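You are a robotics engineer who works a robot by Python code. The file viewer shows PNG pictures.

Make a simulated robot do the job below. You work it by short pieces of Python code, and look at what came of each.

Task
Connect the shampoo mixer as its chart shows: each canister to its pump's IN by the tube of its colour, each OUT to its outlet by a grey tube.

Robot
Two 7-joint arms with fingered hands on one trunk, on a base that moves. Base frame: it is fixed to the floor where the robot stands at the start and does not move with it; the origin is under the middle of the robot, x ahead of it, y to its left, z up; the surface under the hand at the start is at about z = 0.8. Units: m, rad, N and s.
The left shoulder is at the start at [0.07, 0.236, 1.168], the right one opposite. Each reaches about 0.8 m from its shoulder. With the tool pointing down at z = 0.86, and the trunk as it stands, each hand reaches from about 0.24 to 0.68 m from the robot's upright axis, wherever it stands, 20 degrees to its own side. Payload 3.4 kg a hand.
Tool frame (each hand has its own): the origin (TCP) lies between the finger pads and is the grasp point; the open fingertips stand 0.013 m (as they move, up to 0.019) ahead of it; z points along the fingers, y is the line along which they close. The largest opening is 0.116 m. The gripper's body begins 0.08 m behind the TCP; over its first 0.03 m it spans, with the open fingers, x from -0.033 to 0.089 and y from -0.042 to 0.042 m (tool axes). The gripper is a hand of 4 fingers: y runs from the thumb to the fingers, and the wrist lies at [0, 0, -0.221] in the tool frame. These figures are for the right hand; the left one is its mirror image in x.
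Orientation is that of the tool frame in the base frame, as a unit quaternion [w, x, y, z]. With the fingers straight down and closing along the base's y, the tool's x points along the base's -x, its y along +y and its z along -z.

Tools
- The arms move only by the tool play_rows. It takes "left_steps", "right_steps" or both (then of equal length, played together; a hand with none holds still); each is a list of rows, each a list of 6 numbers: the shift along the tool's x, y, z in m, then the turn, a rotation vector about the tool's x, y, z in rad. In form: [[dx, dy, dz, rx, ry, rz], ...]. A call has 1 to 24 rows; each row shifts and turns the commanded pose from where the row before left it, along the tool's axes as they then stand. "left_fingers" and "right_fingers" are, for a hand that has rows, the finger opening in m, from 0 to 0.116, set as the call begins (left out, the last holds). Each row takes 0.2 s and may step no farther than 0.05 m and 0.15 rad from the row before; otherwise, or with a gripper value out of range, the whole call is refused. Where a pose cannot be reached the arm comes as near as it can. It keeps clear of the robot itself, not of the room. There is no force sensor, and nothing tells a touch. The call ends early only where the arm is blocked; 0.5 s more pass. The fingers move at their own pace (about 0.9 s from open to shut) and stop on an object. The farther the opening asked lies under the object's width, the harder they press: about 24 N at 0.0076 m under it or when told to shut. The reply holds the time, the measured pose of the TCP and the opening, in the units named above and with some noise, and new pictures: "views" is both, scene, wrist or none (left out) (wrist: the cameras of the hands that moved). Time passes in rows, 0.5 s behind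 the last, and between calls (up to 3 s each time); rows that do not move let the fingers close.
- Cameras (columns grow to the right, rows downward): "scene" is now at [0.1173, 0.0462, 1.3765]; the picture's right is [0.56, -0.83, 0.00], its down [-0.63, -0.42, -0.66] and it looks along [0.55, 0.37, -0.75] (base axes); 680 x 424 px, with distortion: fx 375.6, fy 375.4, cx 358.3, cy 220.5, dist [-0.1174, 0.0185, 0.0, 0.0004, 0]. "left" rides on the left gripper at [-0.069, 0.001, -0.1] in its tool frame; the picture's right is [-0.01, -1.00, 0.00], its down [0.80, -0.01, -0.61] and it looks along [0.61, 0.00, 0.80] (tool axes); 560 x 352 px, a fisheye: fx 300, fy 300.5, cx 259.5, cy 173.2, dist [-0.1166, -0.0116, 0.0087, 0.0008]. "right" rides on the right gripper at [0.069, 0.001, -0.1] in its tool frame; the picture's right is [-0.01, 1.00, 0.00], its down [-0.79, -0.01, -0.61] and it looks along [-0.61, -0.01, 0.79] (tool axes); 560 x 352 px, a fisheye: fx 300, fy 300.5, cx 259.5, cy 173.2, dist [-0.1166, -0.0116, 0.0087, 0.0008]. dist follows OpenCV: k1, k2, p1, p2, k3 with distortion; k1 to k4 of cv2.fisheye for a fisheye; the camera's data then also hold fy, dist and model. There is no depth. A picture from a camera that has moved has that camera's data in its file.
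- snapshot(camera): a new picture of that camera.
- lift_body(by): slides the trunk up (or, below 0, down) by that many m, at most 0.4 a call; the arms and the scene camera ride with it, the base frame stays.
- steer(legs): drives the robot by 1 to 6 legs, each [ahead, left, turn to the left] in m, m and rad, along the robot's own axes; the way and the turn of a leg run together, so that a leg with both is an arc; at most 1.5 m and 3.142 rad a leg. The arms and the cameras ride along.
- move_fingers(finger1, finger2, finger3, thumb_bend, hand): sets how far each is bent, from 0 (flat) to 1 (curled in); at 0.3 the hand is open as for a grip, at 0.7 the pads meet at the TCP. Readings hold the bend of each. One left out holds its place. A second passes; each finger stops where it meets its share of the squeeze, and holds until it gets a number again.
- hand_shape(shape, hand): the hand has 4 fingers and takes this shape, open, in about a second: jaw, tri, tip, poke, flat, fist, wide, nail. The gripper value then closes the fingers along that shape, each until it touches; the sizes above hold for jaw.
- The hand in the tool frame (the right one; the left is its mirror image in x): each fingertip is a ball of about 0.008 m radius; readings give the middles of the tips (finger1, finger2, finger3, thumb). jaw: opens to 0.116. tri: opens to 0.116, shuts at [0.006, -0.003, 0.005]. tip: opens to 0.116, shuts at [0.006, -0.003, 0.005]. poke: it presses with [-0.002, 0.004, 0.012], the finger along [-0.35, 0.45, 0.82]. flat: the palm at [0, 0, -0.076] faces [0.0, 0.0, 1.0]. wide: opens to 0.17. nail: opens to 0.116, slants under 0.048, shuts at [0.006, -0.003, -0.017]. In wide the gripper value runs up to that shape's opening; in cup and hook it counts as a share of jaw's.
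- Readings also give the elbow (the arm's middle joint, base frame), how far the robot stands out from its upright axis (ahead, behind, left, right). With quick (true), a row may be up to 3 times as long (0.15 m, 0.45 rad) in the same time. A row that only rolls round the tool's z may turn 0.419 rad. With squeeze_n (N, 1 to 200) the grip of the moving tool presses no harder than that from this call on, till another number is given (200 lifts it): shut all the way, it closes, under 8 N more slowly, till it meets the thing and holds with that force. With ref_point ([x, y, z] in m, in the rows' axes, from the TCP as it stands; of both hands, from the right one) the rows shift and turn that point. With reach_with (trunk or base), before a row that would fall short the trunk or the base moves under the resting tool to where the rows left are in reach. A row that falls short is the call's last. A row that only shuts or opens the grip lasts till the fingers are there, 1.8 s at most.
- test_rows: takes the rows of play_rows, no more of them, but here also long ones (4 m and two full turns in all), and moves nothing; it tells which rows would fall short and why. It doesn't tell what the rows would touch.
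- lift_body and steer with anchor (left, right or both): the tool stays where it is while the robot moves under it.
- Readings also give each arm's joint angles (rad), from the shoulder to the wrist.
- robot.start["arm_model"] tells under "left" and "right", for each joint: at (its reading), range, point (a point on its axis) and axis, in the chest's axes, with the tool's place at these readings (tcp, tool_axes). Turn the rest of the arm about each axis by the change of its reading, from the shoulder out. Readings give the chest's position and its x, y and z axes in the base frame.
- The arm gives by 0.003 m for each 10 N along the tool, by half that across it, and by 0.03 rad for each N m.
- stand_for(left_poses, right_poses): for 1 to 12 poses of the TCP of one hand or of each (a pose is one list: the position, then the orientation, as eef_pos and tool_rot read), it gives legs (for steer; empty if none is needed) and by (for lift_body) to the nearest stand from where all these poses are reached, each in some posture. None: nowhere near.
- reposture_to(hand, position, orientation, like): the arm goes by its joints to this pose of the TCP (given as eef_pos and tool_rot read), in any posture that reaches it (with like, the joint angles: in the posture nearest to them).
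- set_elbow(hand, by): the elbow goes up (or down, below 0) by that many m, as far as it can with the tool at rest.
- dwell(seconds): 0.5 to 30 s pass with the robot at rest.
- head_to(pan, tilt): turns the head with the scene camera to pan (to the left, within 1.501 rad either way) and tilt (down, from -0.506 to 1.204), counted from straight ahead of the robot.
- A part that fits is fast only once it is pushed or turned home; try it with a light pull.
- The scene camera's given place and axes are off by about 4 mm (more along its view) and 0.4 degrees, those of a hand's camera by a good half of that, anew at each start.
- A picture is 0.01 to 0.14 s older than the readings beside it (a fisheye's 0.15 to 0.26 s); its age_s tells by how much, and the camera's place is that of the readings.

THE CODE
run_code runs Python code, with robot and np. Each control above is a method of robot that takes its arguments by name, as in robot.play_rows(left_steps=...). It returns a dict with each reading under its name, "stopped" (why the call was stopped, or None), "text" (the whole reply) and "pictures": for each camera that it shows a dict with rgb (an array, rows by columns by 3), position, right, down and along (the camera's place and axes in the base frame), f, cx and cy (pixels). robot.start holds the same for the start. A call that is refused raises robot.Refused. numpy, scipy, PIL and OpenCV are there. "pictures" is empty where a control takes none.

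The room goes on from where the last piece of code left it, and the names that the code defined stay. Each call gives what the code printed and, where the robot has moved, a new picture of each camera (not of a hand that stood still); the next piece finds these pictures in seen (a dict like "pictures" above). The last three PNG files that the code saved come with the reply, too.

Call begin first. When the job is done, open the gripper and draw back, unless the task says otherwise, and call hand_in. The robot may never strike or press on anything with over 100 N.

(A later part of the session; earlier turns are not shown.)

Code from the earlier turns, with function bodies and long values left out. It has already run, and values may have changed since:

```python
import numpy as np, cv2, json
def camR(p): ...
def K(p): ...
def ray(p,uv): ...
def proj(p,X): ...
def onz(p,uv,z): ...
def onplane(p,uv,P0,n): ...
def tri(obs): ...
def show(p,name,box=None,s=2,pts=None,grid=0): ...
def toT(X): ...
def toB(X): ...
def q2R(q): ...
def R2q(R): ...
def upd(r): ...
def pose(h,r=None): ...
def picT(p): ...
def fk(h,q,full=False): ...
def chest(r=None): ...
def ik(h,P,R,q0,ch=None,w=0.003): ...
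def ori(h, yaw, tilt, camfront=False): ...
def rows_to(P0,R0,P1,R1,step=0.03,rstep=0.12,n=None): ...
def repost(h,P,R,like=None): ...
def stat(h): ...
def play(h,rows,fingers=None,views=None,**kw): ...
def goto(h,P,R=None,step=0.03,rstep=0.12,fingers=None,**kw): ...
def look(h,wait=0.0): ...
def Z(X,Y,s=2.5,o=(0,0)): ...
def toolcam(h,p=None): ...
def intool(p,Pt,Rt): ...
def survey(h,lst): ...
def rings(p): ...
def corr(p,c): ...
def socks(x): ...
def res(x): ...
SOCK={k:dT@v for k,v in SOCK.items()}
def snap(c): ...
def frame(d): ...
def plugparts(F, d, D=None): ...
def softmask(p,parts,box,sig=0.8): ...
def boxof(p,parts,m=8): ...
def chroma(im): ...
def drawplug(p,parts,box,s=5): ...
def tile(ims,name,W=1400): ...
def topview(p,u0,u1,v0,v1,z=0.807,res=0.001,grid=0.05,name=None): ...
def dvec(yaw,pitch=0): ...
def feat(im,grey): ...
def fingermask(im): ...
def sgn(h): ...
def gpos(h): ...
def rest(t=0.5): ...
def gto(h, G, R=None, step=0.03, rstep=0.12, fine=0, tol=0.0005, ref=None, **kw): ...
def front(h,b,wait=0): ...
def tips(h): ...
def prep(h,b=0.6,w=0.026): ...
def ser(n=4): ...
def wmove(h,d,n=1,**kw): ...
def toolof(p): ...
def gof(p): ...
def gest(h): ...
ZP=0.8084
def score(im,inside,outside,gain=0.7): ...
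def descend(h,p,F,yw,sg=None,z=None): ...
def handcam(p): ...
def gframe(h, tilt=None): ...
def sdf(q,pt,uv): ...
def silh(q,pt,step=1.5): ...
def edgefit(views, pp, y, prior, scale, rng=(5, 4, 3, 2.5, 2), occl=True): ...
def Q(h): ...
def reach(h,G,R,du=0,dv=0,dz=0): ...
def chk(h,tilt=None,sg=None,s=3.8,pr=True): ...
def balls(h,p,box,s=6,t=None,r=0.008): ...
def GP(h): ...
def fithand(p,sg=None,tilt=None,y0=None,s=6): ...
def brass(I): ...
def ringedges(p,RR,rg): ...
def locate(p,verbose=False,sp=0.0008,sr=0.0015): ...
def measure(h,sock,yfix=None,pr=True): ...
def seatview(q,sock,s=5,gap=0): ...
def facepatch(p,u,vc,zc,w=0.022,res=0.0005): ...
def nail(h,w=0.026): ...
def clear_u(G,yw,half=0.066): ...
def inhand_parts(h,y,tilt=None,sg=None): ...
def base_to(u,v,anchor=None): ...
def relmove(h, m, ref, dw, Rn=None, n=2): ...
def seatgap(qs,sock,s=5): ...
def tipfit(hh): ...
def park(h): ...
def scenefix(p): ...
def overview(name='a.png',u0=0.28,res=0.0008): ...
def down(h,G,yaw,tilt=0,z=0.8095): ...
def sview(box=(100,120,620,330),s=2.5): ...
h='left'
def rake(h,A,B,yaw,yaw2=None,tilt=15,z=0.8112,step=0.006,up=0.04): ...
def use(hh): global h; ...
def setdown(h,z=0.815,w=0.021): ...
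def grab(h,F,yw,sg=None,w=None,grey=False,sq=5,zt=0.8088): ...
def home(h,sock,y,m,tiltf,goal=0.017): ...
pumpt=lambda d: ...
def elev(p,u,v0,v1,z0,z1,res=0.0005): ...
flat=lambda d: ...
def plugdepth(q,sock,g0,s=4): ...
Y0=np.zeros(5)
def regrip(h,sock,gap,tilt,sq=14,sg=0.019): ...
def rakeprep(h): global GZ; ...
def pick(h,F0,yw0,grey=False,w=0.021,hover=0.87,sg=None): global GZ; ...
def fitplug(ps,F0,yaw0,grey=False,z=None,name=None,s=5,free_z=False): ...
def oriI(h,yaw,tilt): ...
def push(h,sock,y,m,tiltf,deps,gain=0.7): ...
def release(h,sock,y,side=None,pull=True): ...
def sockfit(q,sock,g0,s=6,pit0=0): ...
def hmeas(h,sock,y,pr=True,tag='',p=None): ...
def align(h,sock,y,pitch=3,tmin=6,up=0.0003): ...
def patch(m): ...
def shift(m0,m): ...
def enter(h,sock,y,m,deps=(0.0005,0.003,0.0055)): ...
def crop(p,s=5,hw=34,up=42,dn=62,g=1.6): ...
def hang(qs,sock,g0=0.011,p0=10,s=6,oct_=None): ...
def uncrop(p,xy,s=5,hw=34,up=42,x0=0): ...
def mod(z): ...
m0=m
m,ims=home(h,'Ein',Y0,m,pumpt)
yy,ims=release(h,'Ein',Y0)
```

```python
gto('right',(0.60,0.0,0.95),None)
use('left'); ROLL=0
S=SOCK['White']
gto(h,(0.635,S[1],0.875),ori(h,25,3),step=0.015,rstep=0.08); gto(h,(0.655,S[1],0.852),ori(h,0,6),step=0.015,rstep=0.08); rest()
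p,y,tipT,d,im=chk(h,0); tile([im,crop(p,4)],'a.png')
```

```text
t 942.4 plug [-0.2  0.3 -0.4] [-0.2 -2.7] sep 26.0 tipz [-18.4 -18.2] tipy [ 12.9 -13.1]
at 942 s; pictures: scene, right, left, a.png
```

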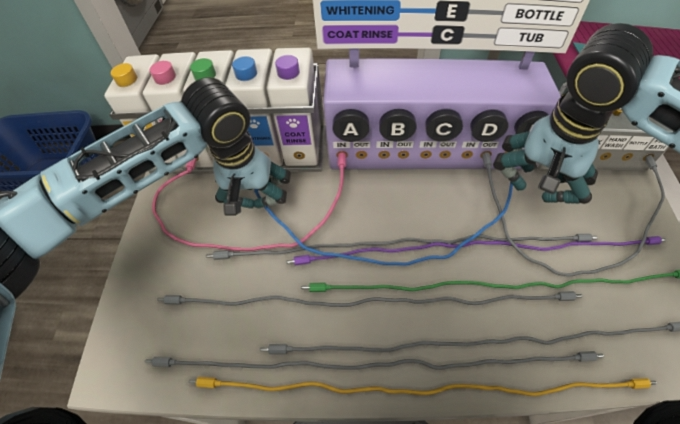

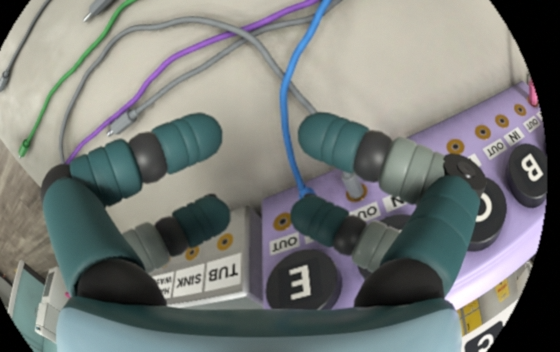

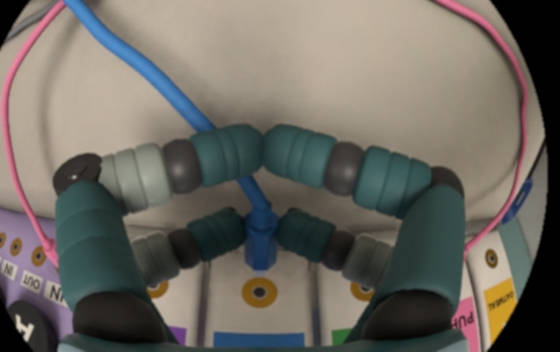

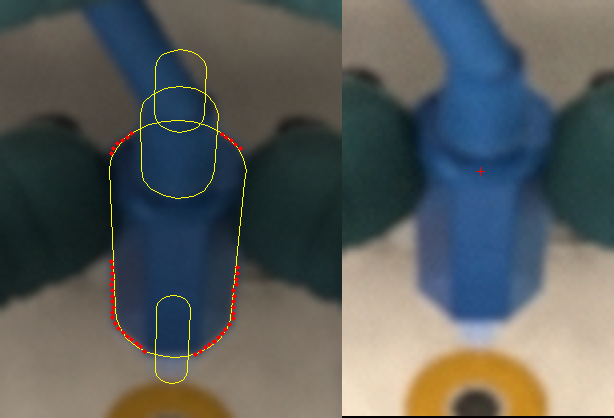

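```python
m,y,ims=align(h,'White',y); tile(ims,'a.png')
```

```text
refit [-0.2  0.4 -0.3] [ 0.3 -2.3]
a0 depth -8.6 tip [0.3 0.9] C [ 0.2 -1.2] tilt 5.9 edges 103 sep 26.0
a1 depth -2.7 tip [-0.3  0.6] C [-0.4 -1.6] tilt 6.0 edges 101 sep 26.0
at 947 s; pictures: scene, left, a.png
```

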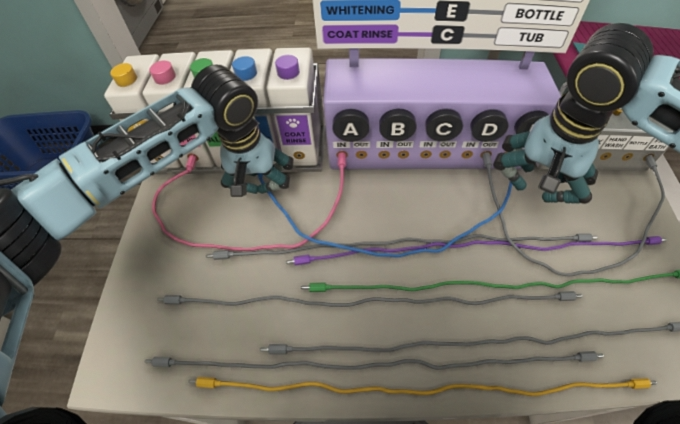

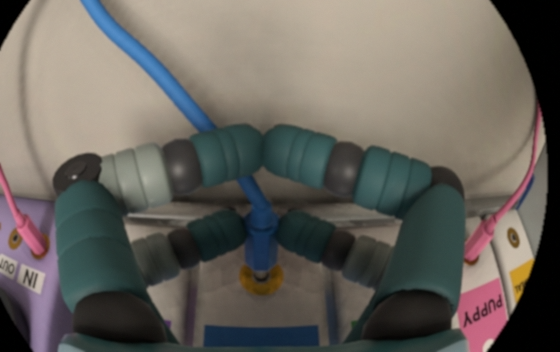

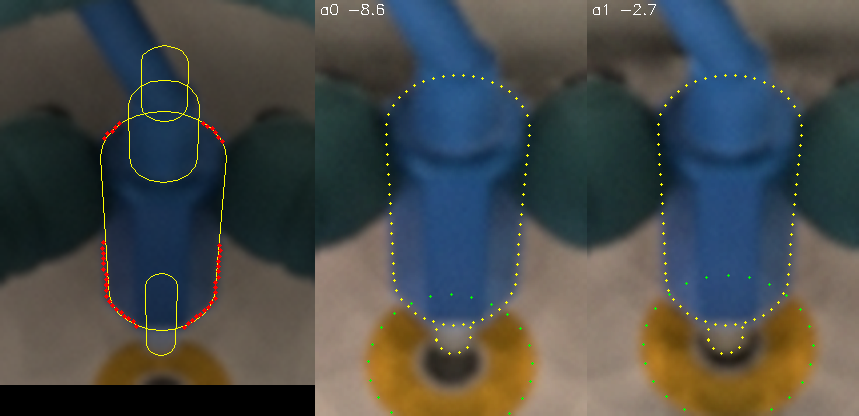

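```python
m,ims,ok=enter(h,'White',y,m); print(ok); tile(ims,'a.png')
```

```text
p0 depth 0.6 tip [-1. -0.] C [-1.  -2.2] tilt 6.0 edges 100 sep 26.0
   shift (np.int64(0), np.int64(0), 0.98)
p3 depth 2.5 tip [-0.1  0.2] C [-0.1 -2. ] tilt 6.0 edges 97 sep 26.0
   shift (np.int64(0), np.int64(0), 0.97)
p6 depth 5.2 tip [0.  0.7] C [-0.  -1.5] tilt 6.1 edges 77 sep 26.0
   shift (np.int64(0), np.int64(-1), 0.95)
True
at 951 s; pictures: scene, left, a.png
```

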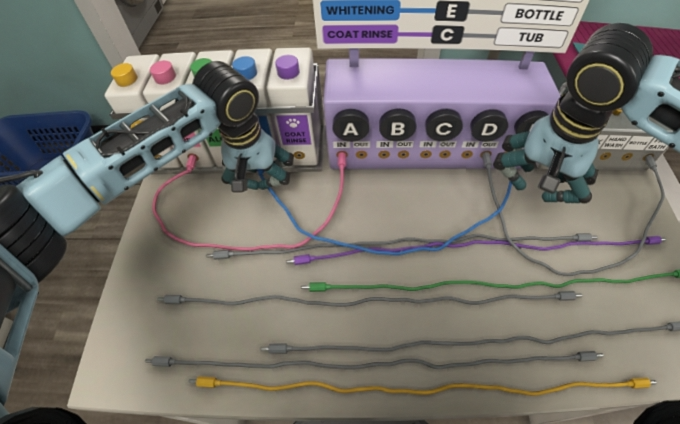

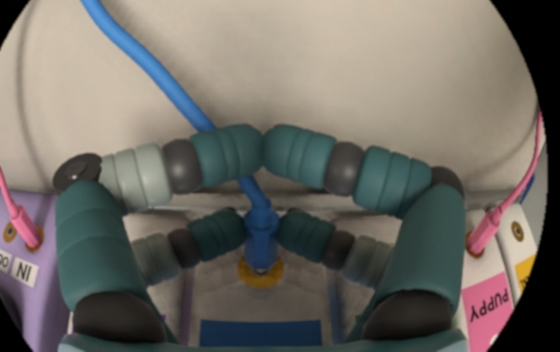

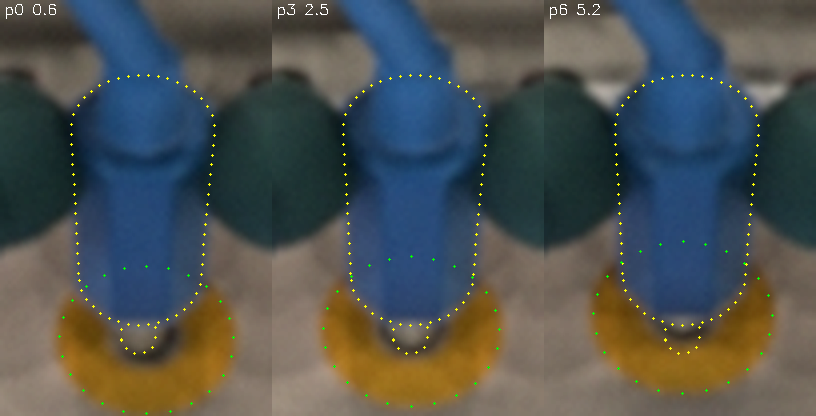

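```python
play(h,[[0]*6],fingers=0.0,squeeze_n=14); rest(0.5); c0=m['c0']; m=hmeas(h,'White',y,tag='sq'); m['c0']=c0; m0=m; ims=[m['im']]
for d in (0.0075,0.0098):
    m,im=push(h,'White',y,m,flat,(d,)); ims+=im; s=shift(m0,m); print(s)
    if abs(s[1])>3: break
tile(ims,'a.png')
```

```text
sq depth 5.5 tip [-0.1  0.8] C [-0.2 -1.4] tilt 6.1 edges 74 sep 23.2
p8 depth 7.7 tip [-0.1  0.7] C [ 0.1 -0.4] tilt 4.1 edges 82 sep 23.2
(np.int64(0), np.int64(0), 0.93)
p10 depth 9.2 tip [0.2 2.1] C [0.1 0.9] tilt 4.2 edges 80 sep 23.2
(np.int64(0), np.int64(0), 0.94)
at 955 s; pictures: scene, left, a.png
```

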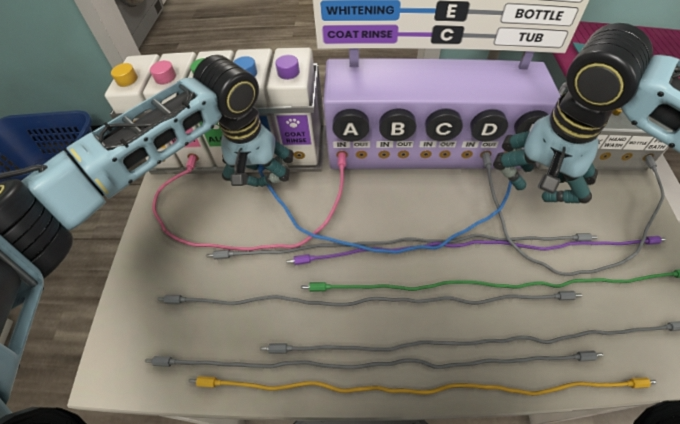

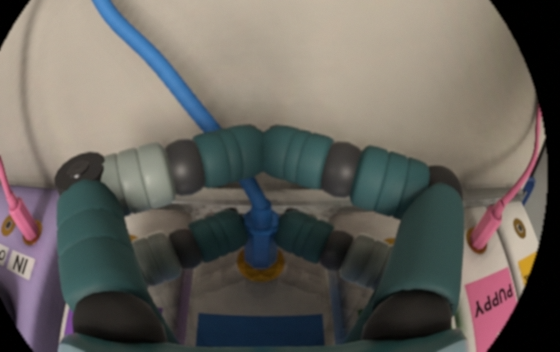

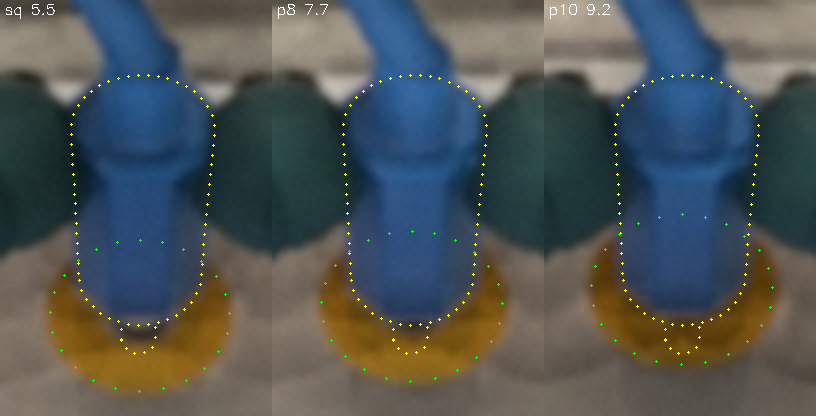

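```python
m,ims=home(h,'White',y,m,flat,goal=0.016); print(shift(m0,m))
play(h,[[0]*6],fingers=0.0,squeeze_n=5)
yy,im2=release(h,'White',y); tile(ims+im2,'a.png')
```

```text
p12 depth 10.8 tip [-0.  1.] C [ 0.2 -0.2] tilt 4.3 edges 80 sep 23.2
p14 depth 15.2 tip [0.3 1.3] C [0.3 0.3] tilt 4.0 edges 82 sep 23.2
p17 depth 15.3 tip [0.3 1.3] C [0.2 0.3] tilt 4.0 edges 84 sep 23.2
p18 depth 17.1 tip [0.2 0.6] C [ 0.1 -0.4] tilt 3.9 edges 83 sep 23.2
(np.int64(1), np.int64(-3), 0.85)
pull: hand came back 0.2 of 5 mm
White gap mm -0.2 yaw,pitch [2.1 1.9] edges [64, 58]
at 970 s; pictures: scene, left, a.png
```

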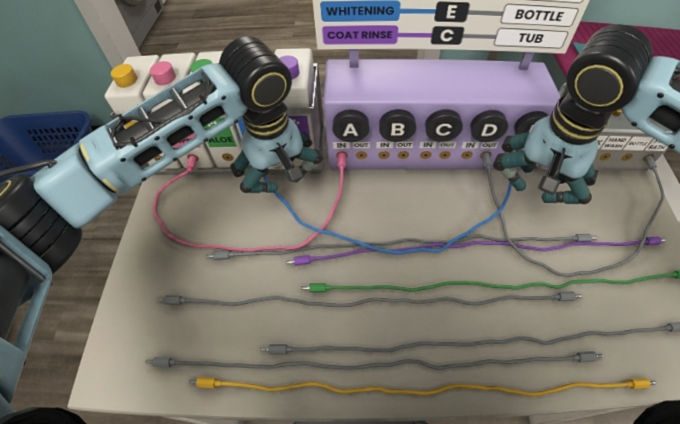

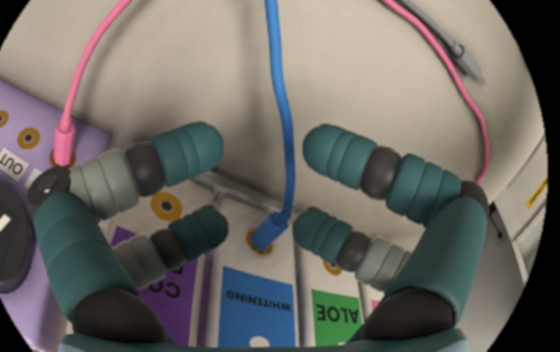

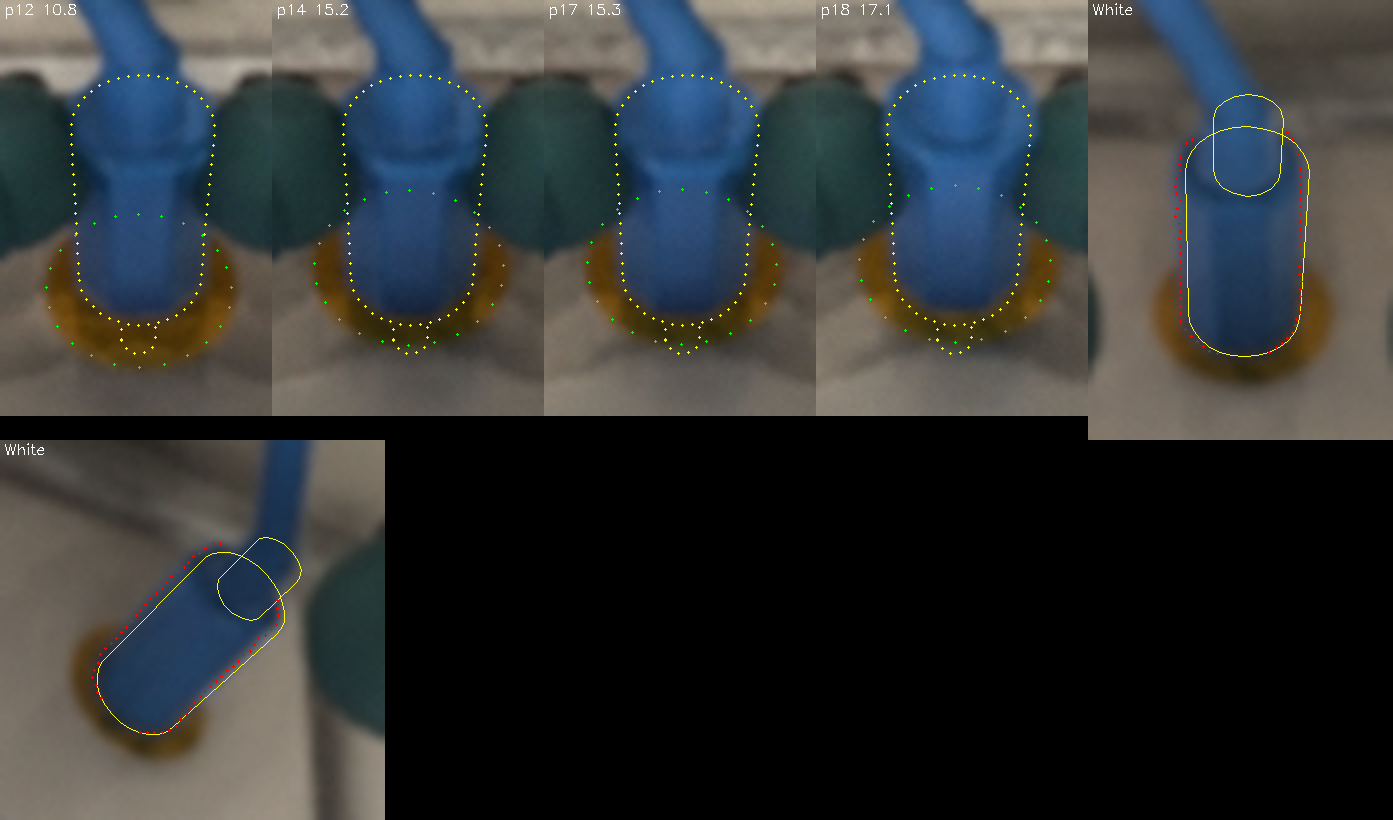

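```python
park('left'); park('right'); a=overview()
```

```text
at 981 s; pictures: scene, right, left, a.png
```

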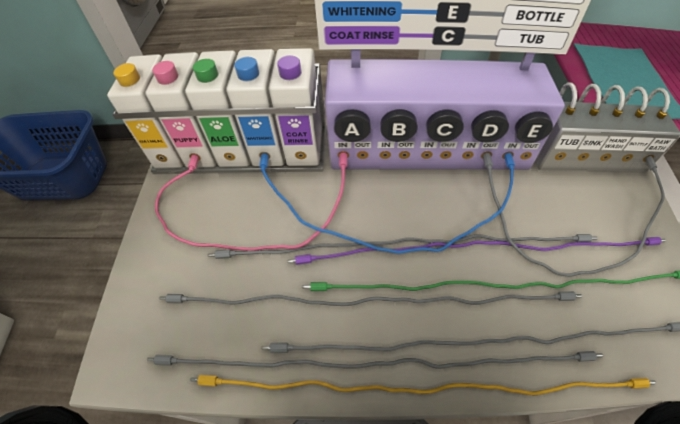

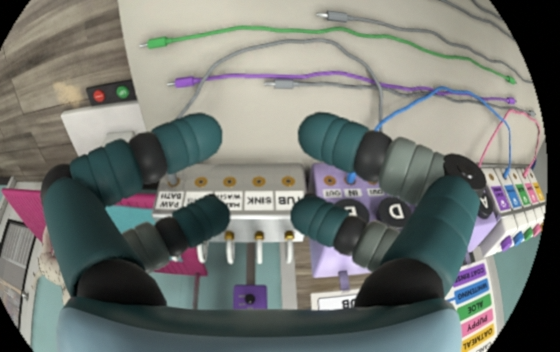

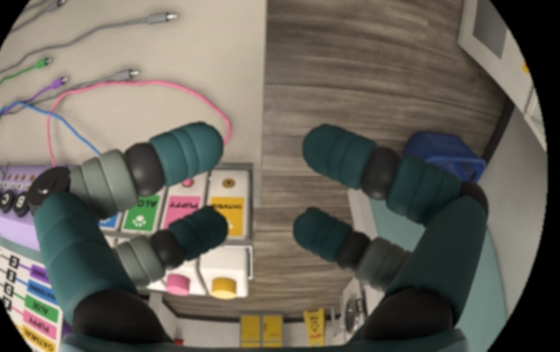

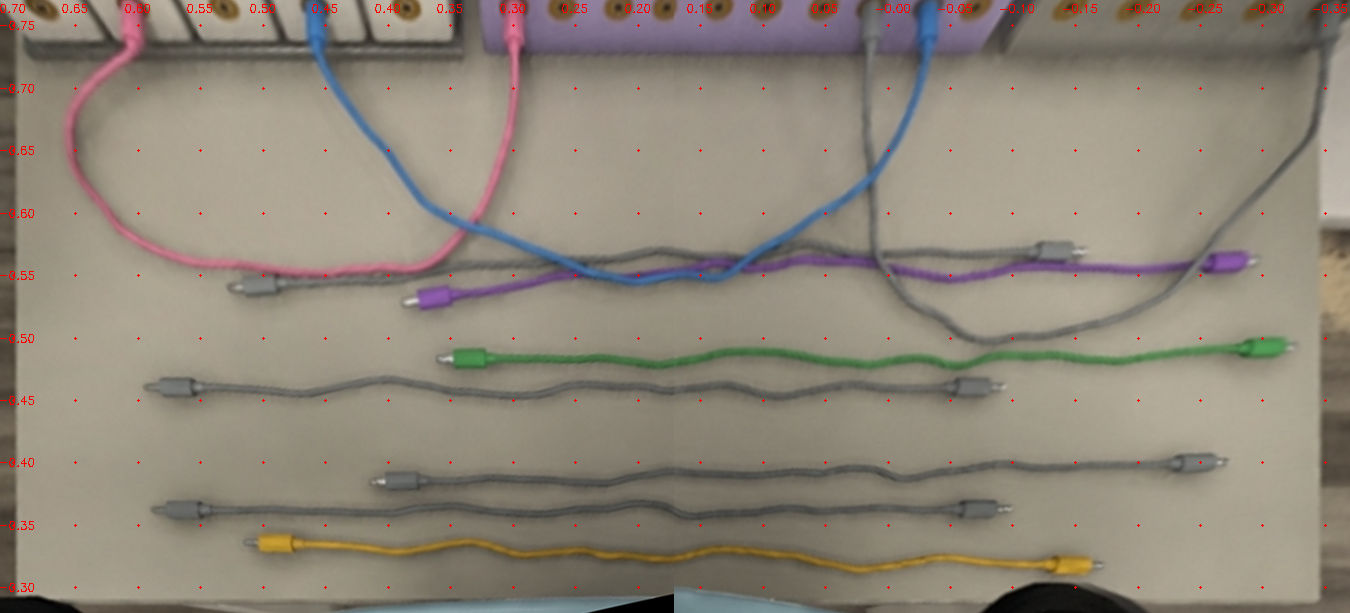

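```python
ROLL=0
F,yw=pick('left',np.array([0.530,0.376,ZP]),100)
```

```text
plug [0.5265 0.3767 0.8084] 99.7 max u 0.614 half 0.0182
at 988 s; pictures: scene, left, a.png
```

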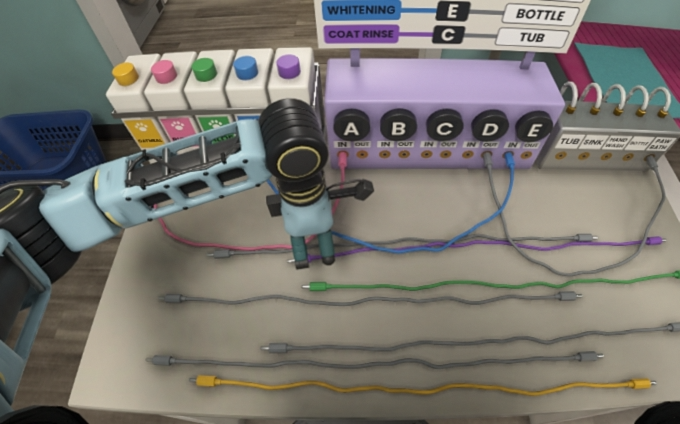

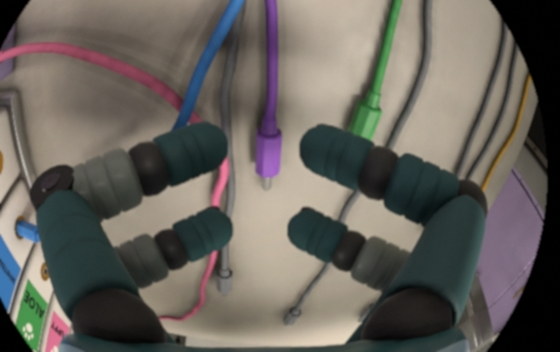

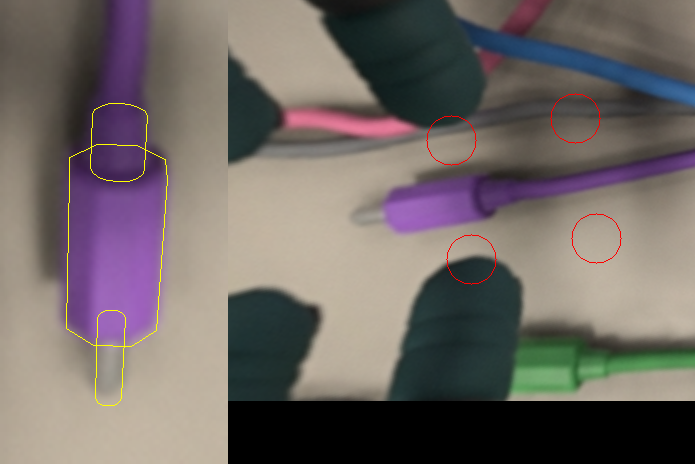

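```python
y=grab('left',F,yw,w=0.016)
```

```text
down at [0.5305 0.3557 0.81  ] plug [0.5267 0.3739 0.8084] 99.6 hand yaw 100.0 sg 0.0181 lat 0.0009
sep on table 24.9
t 1000.6 plug [-0.3  0.1 -1. ] [8.6 0. ] sep 25.4 tipz [-17.7 -16.9] tipy [ 12.2 -13.2]
at 1001 s; pictures: scene, left, a.png
```

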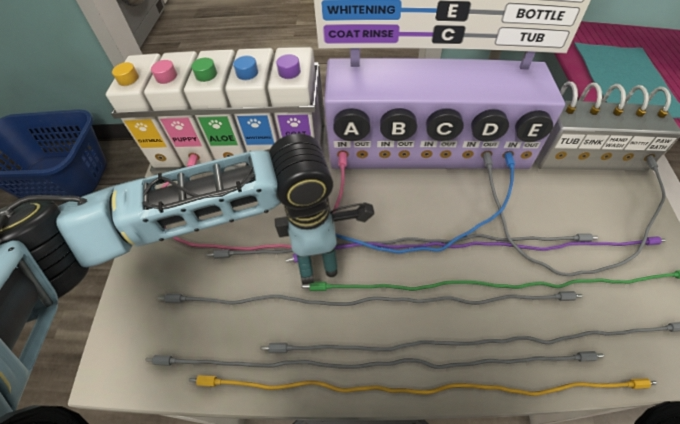

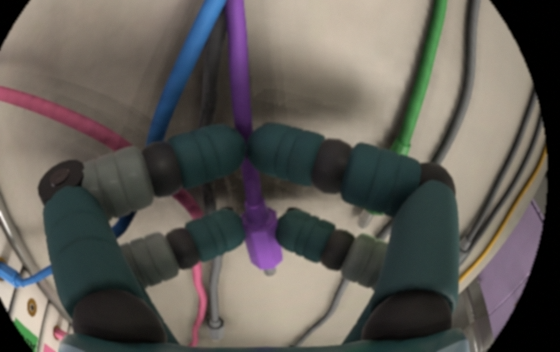

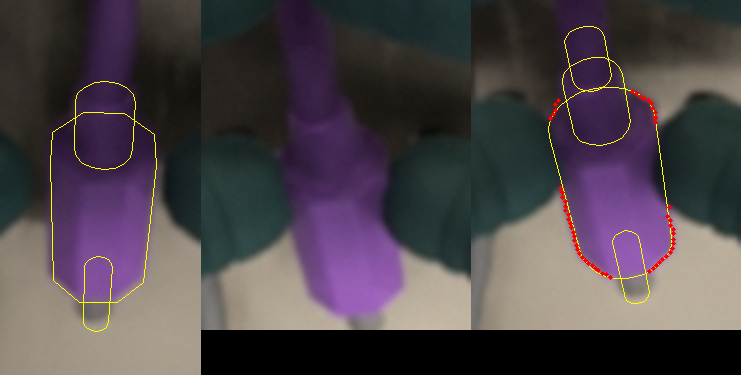

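```python
gto(h,(0.515,0.455,0.826),ori(h,95,0),step=0.008); rest(); p,y,tipT,d,im=chk(h,0); tile([sview((100,140,680,330),2.3),im],'a.png')
```

```text
t 1004.2 plug [-0.3  0.1 -1. ] [ 8.2 -0.1] sep 25.4 tipz [-17.7 -16.9] tipy [ 12.2 -13.2]
at 1004 s; pictures: scene, left, a.png
```

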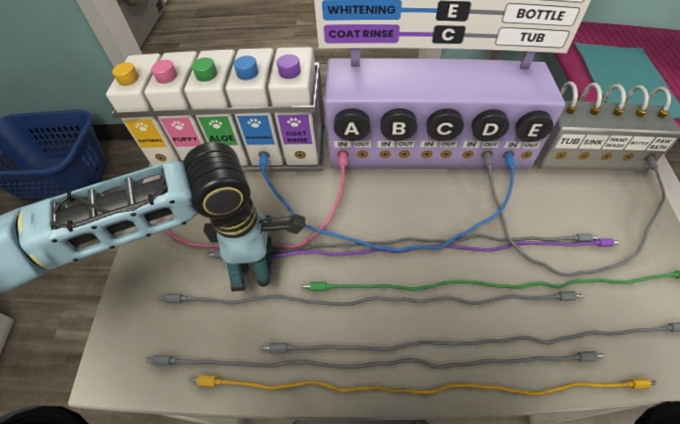

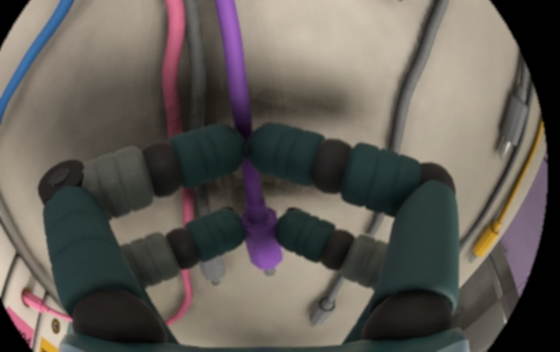

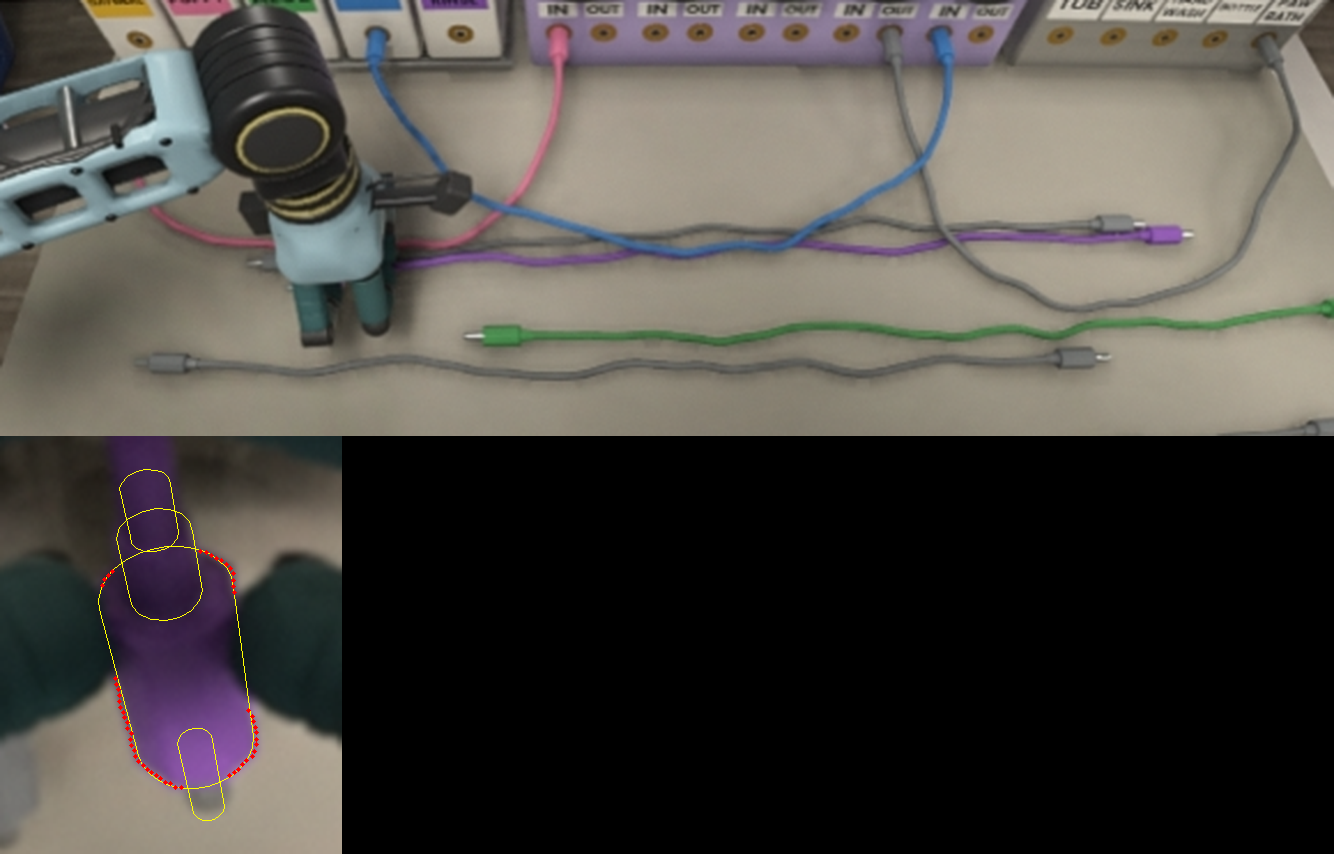

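```python
gto(h,(0.500,0.56,0.826),ori(h,95,0),step=0.008); rest(); a1=sview((100,140,680,330),2.3)
gto(h,(0.497,0.645,0.826),ori(h,92,0),step=0.008); rest(); p,y,tipT,d,im=chk(h,0); tile([a1,sview((100,140,680,330),2.3)],'a.png')
```

```text
t 1011.3 plug [-0.2 -0.  -1.2] [8.7 2.1] sep 25.4 tipz [-17.7 -16.9] tipy [ 12.2 -13.2]
at 1011 s; pictures: scene, left, a.png
```

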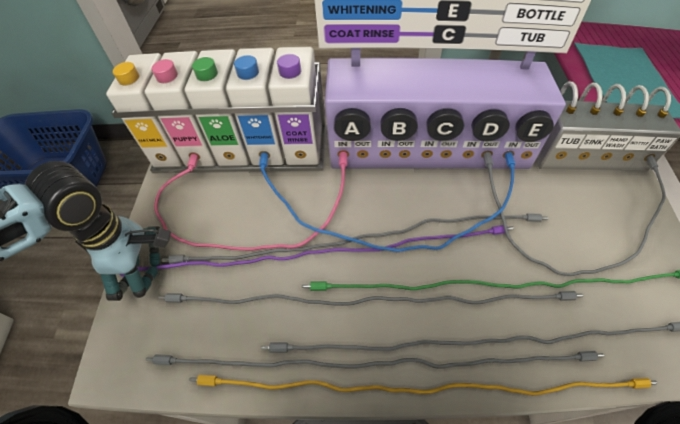

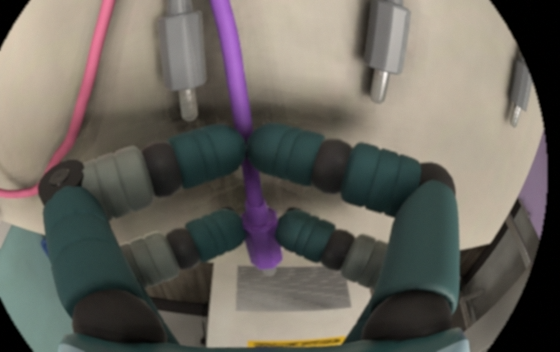

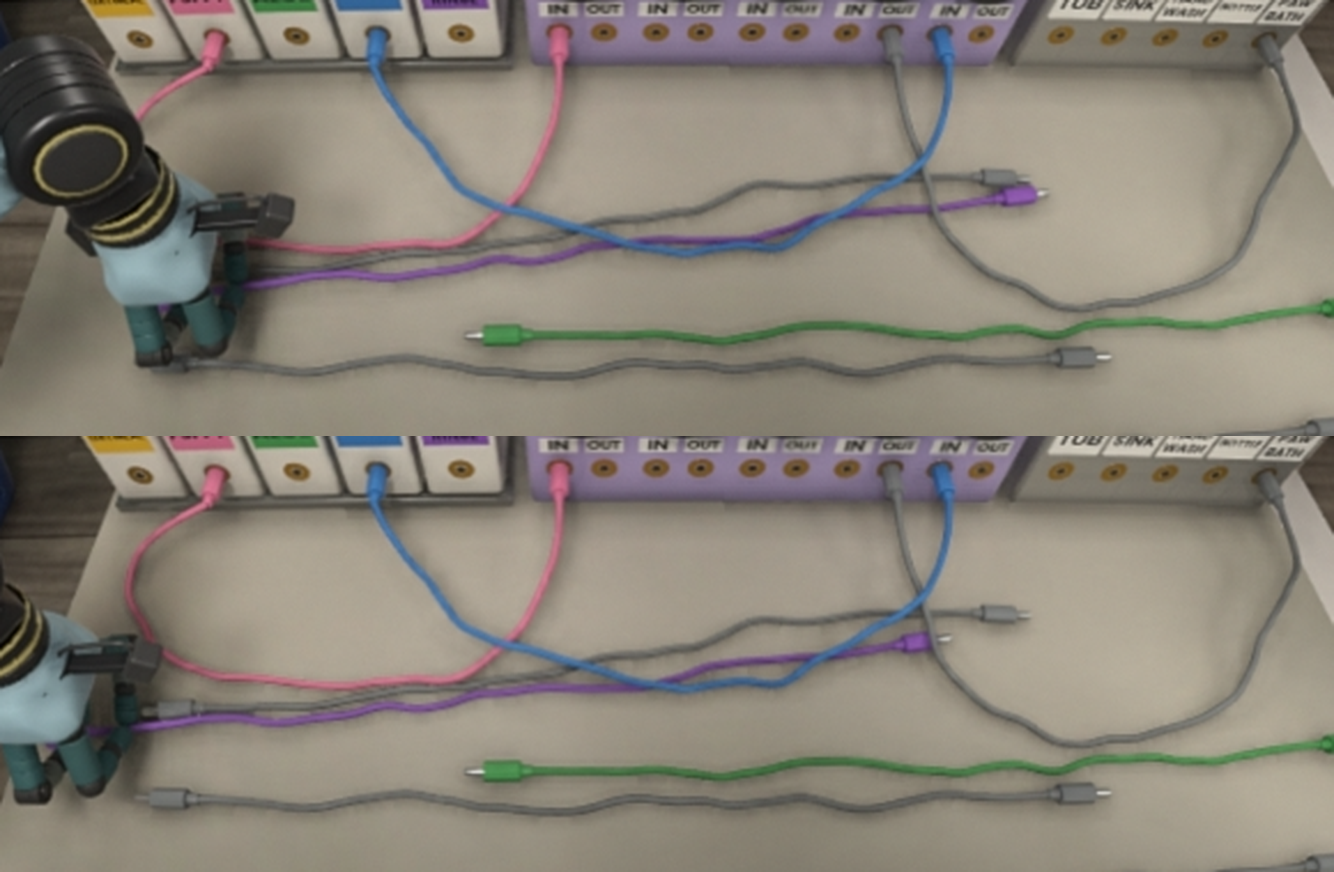

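```python
gto(h,(0.490,0.640,0.90),ori(h,95,0),step=0.012); rest(); a1=sview((40,140,680,424),2)
print(reach(h,(0.36,0.61,0.92),ori(h,110,0)), reach(h,(0.30,0.68,0.92),ori(h,115,0)))
gto(h,(0.38,0.62,0.92),ori(h,108,0),step=0.012); rest(); p,y,tipT,d,im=chk(h,0); tile([a1,sview((40,140,680,424),2)],'a.png')
```

```text
(array([ 0.96,  1.85, -1.24,  2.49,  1.53, -1.32,  1.01]), np.float64(0.0356), array([0.16, 0.77, 1.2 ])) (array([ 1.06,  2.3 , -1.48,  2.49,  1.61, -1.15,  0.62]), np.float64(0.0329), array([0.06, 0.72, 1.25]))
gto err left [ 0.0212  0.0011 -0.0022] 0.049
t 1016.4 plug [-0.3  0.  -1.1] [ 7.7 -0.1] sep 25.4 tipz [-17.7 -16.9] tipy [ 12.2 -13.2]
at 1016 s; pictures: scene, left, a.png
```

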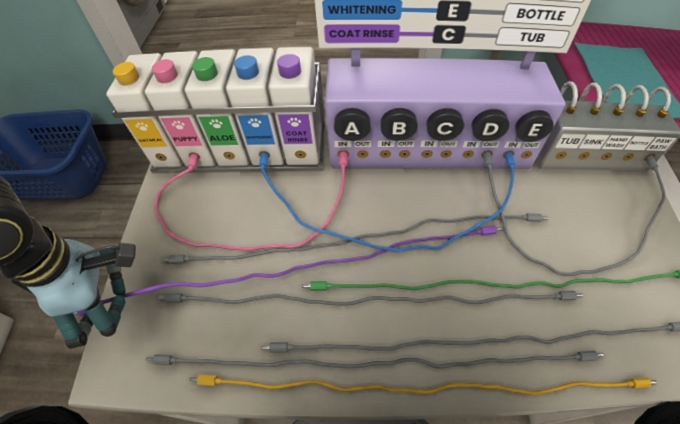

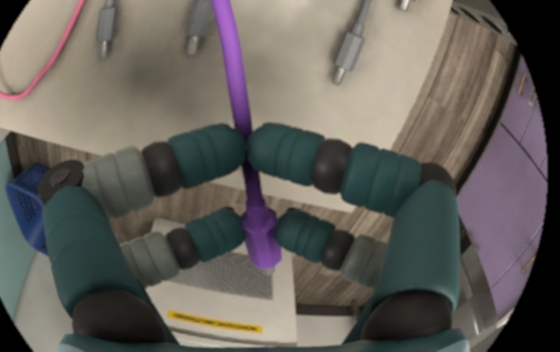

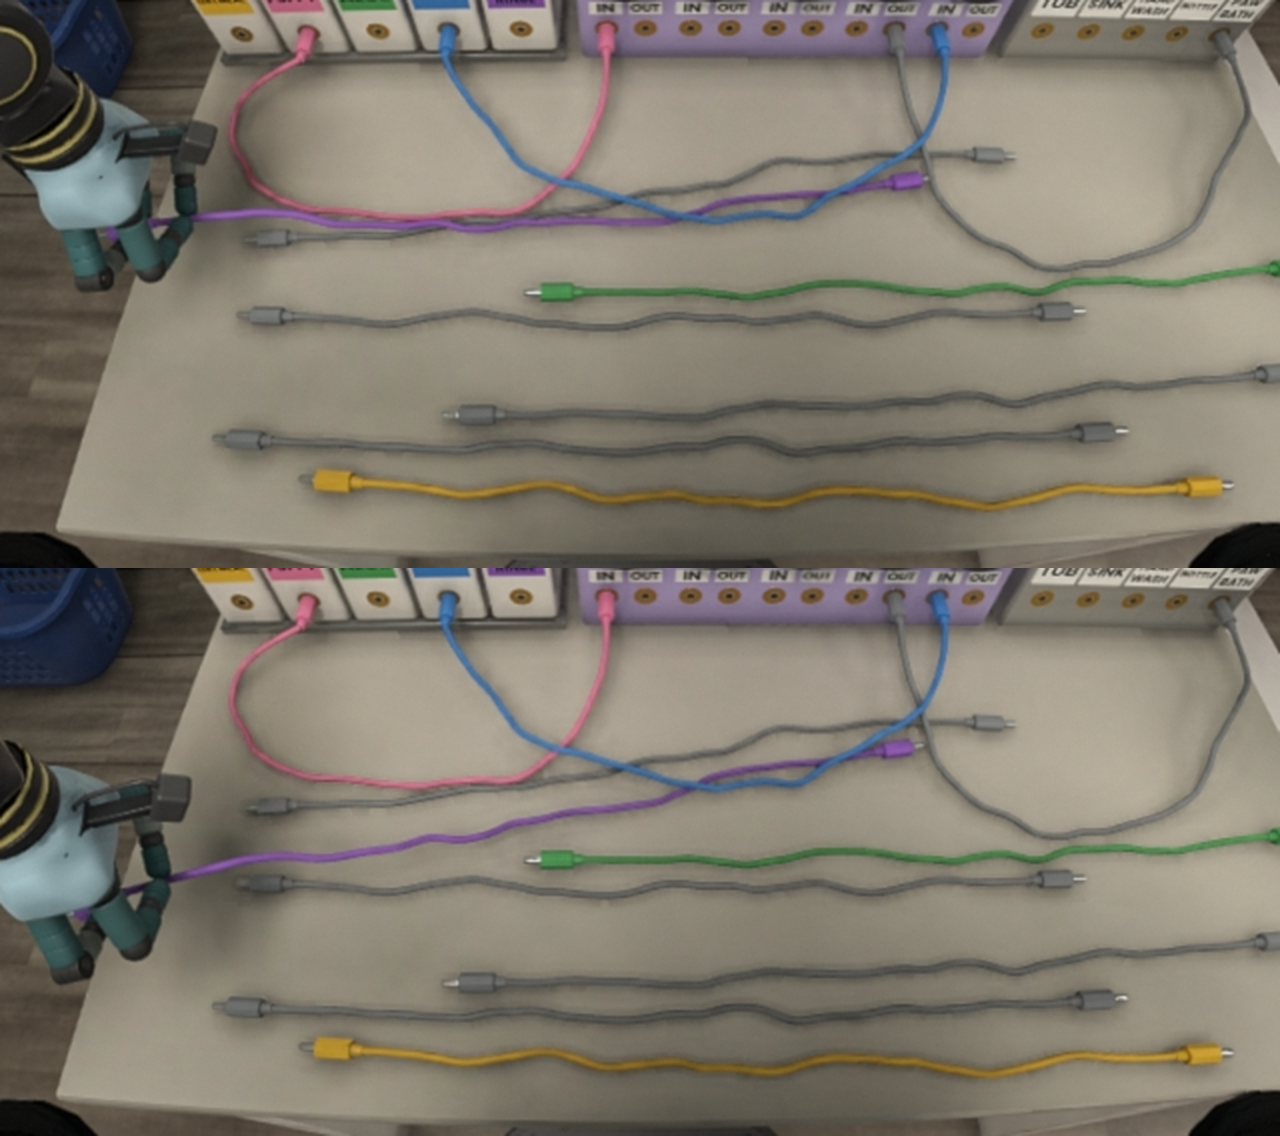

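```python
upd(robot.head_to(pan=1.2,tilt=0.6)); rest(); p=snap('scene'); show(p,'a.png',None,1.8)
upd(robot.head_to(pan=0.0,tilt=1.0)); print(chest()[0],gpos('left'),gpos('right'))
```

```text
[0.1315 0.266  1.1672] [0.4016 0.6211 0.9179] [ 0.4601 -0.1646  1.0967]
at 1021 s; pictures: scene, a.png
```

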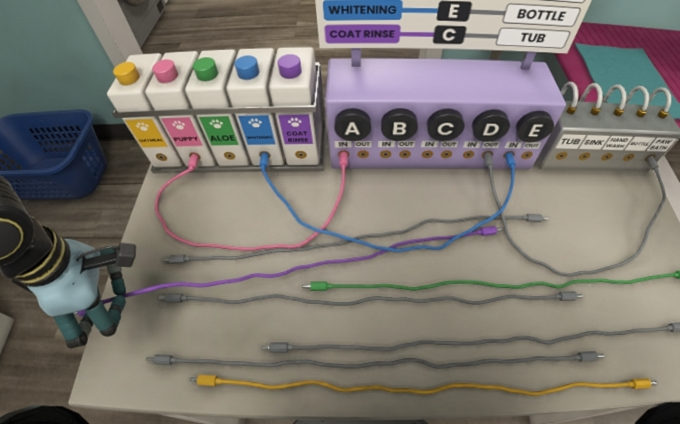

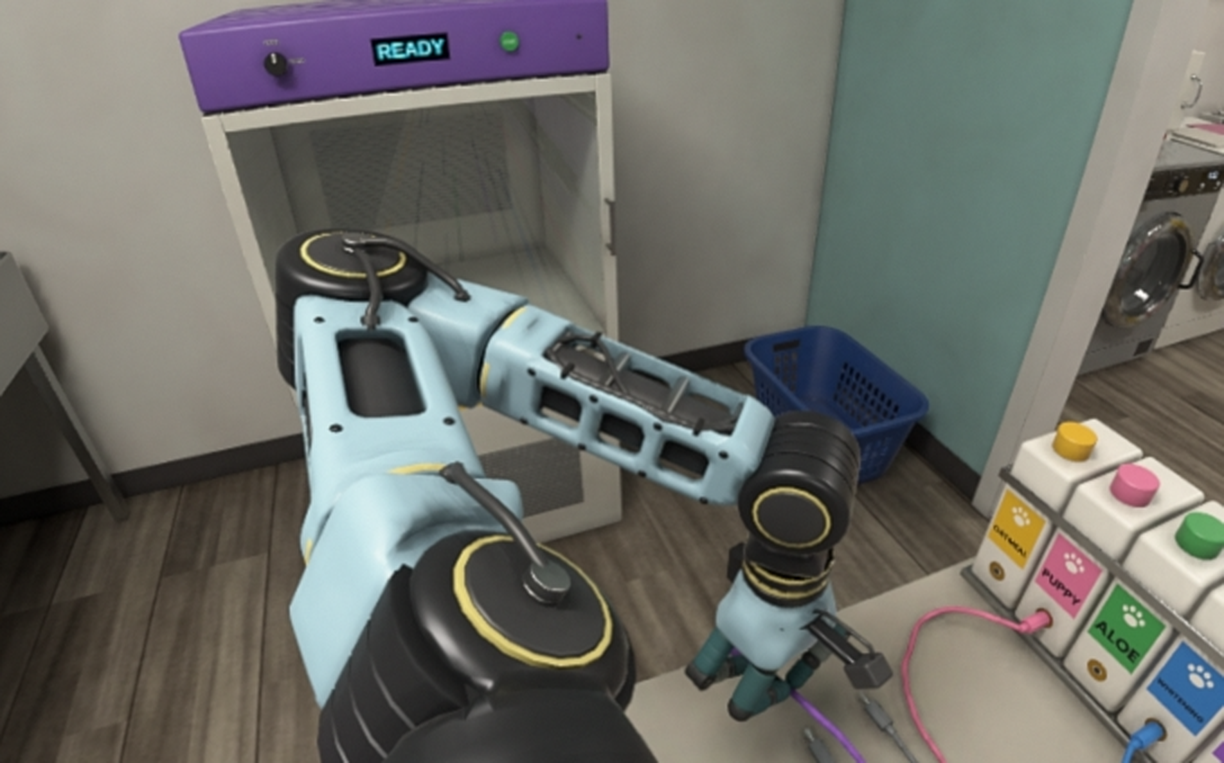

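```python
base_to(0.02,0.27); rest(); a1=sview((40,100,680,400),2); g=gpos(h); print(g)
print(reach(h,(g[0]-0.04,g[1]+0.11,0.92),ori(h,115,0)))
gto(h,(g[0]-0.04,g[1]+0.11,0.92),ori(h,115,0),step=0.008); rest(); p,y,tipT,d,im=chk(h,0); tile([a1,sview((40,100,680,400),2)],'a.png')
```

```text
base [0.0179 0.2702 1.1684] 0.004
[0.2881 0.6268 0.9171]
(array([ 1.04,  2.15, -1.38,  2.34,  1.6 , -1.18,  0.64]), np.float64(0.0), array([-0.02,  0.75,  1.24]))
t 1027.3 plug [-0.3  0.  -1.2] [ 7.6 -1.1] sep 25.4 tipz [-17.7 -16.9] tipy [ 12.2 -13.2]
at 1027 s; pictures: scene, right, left, a.png
```

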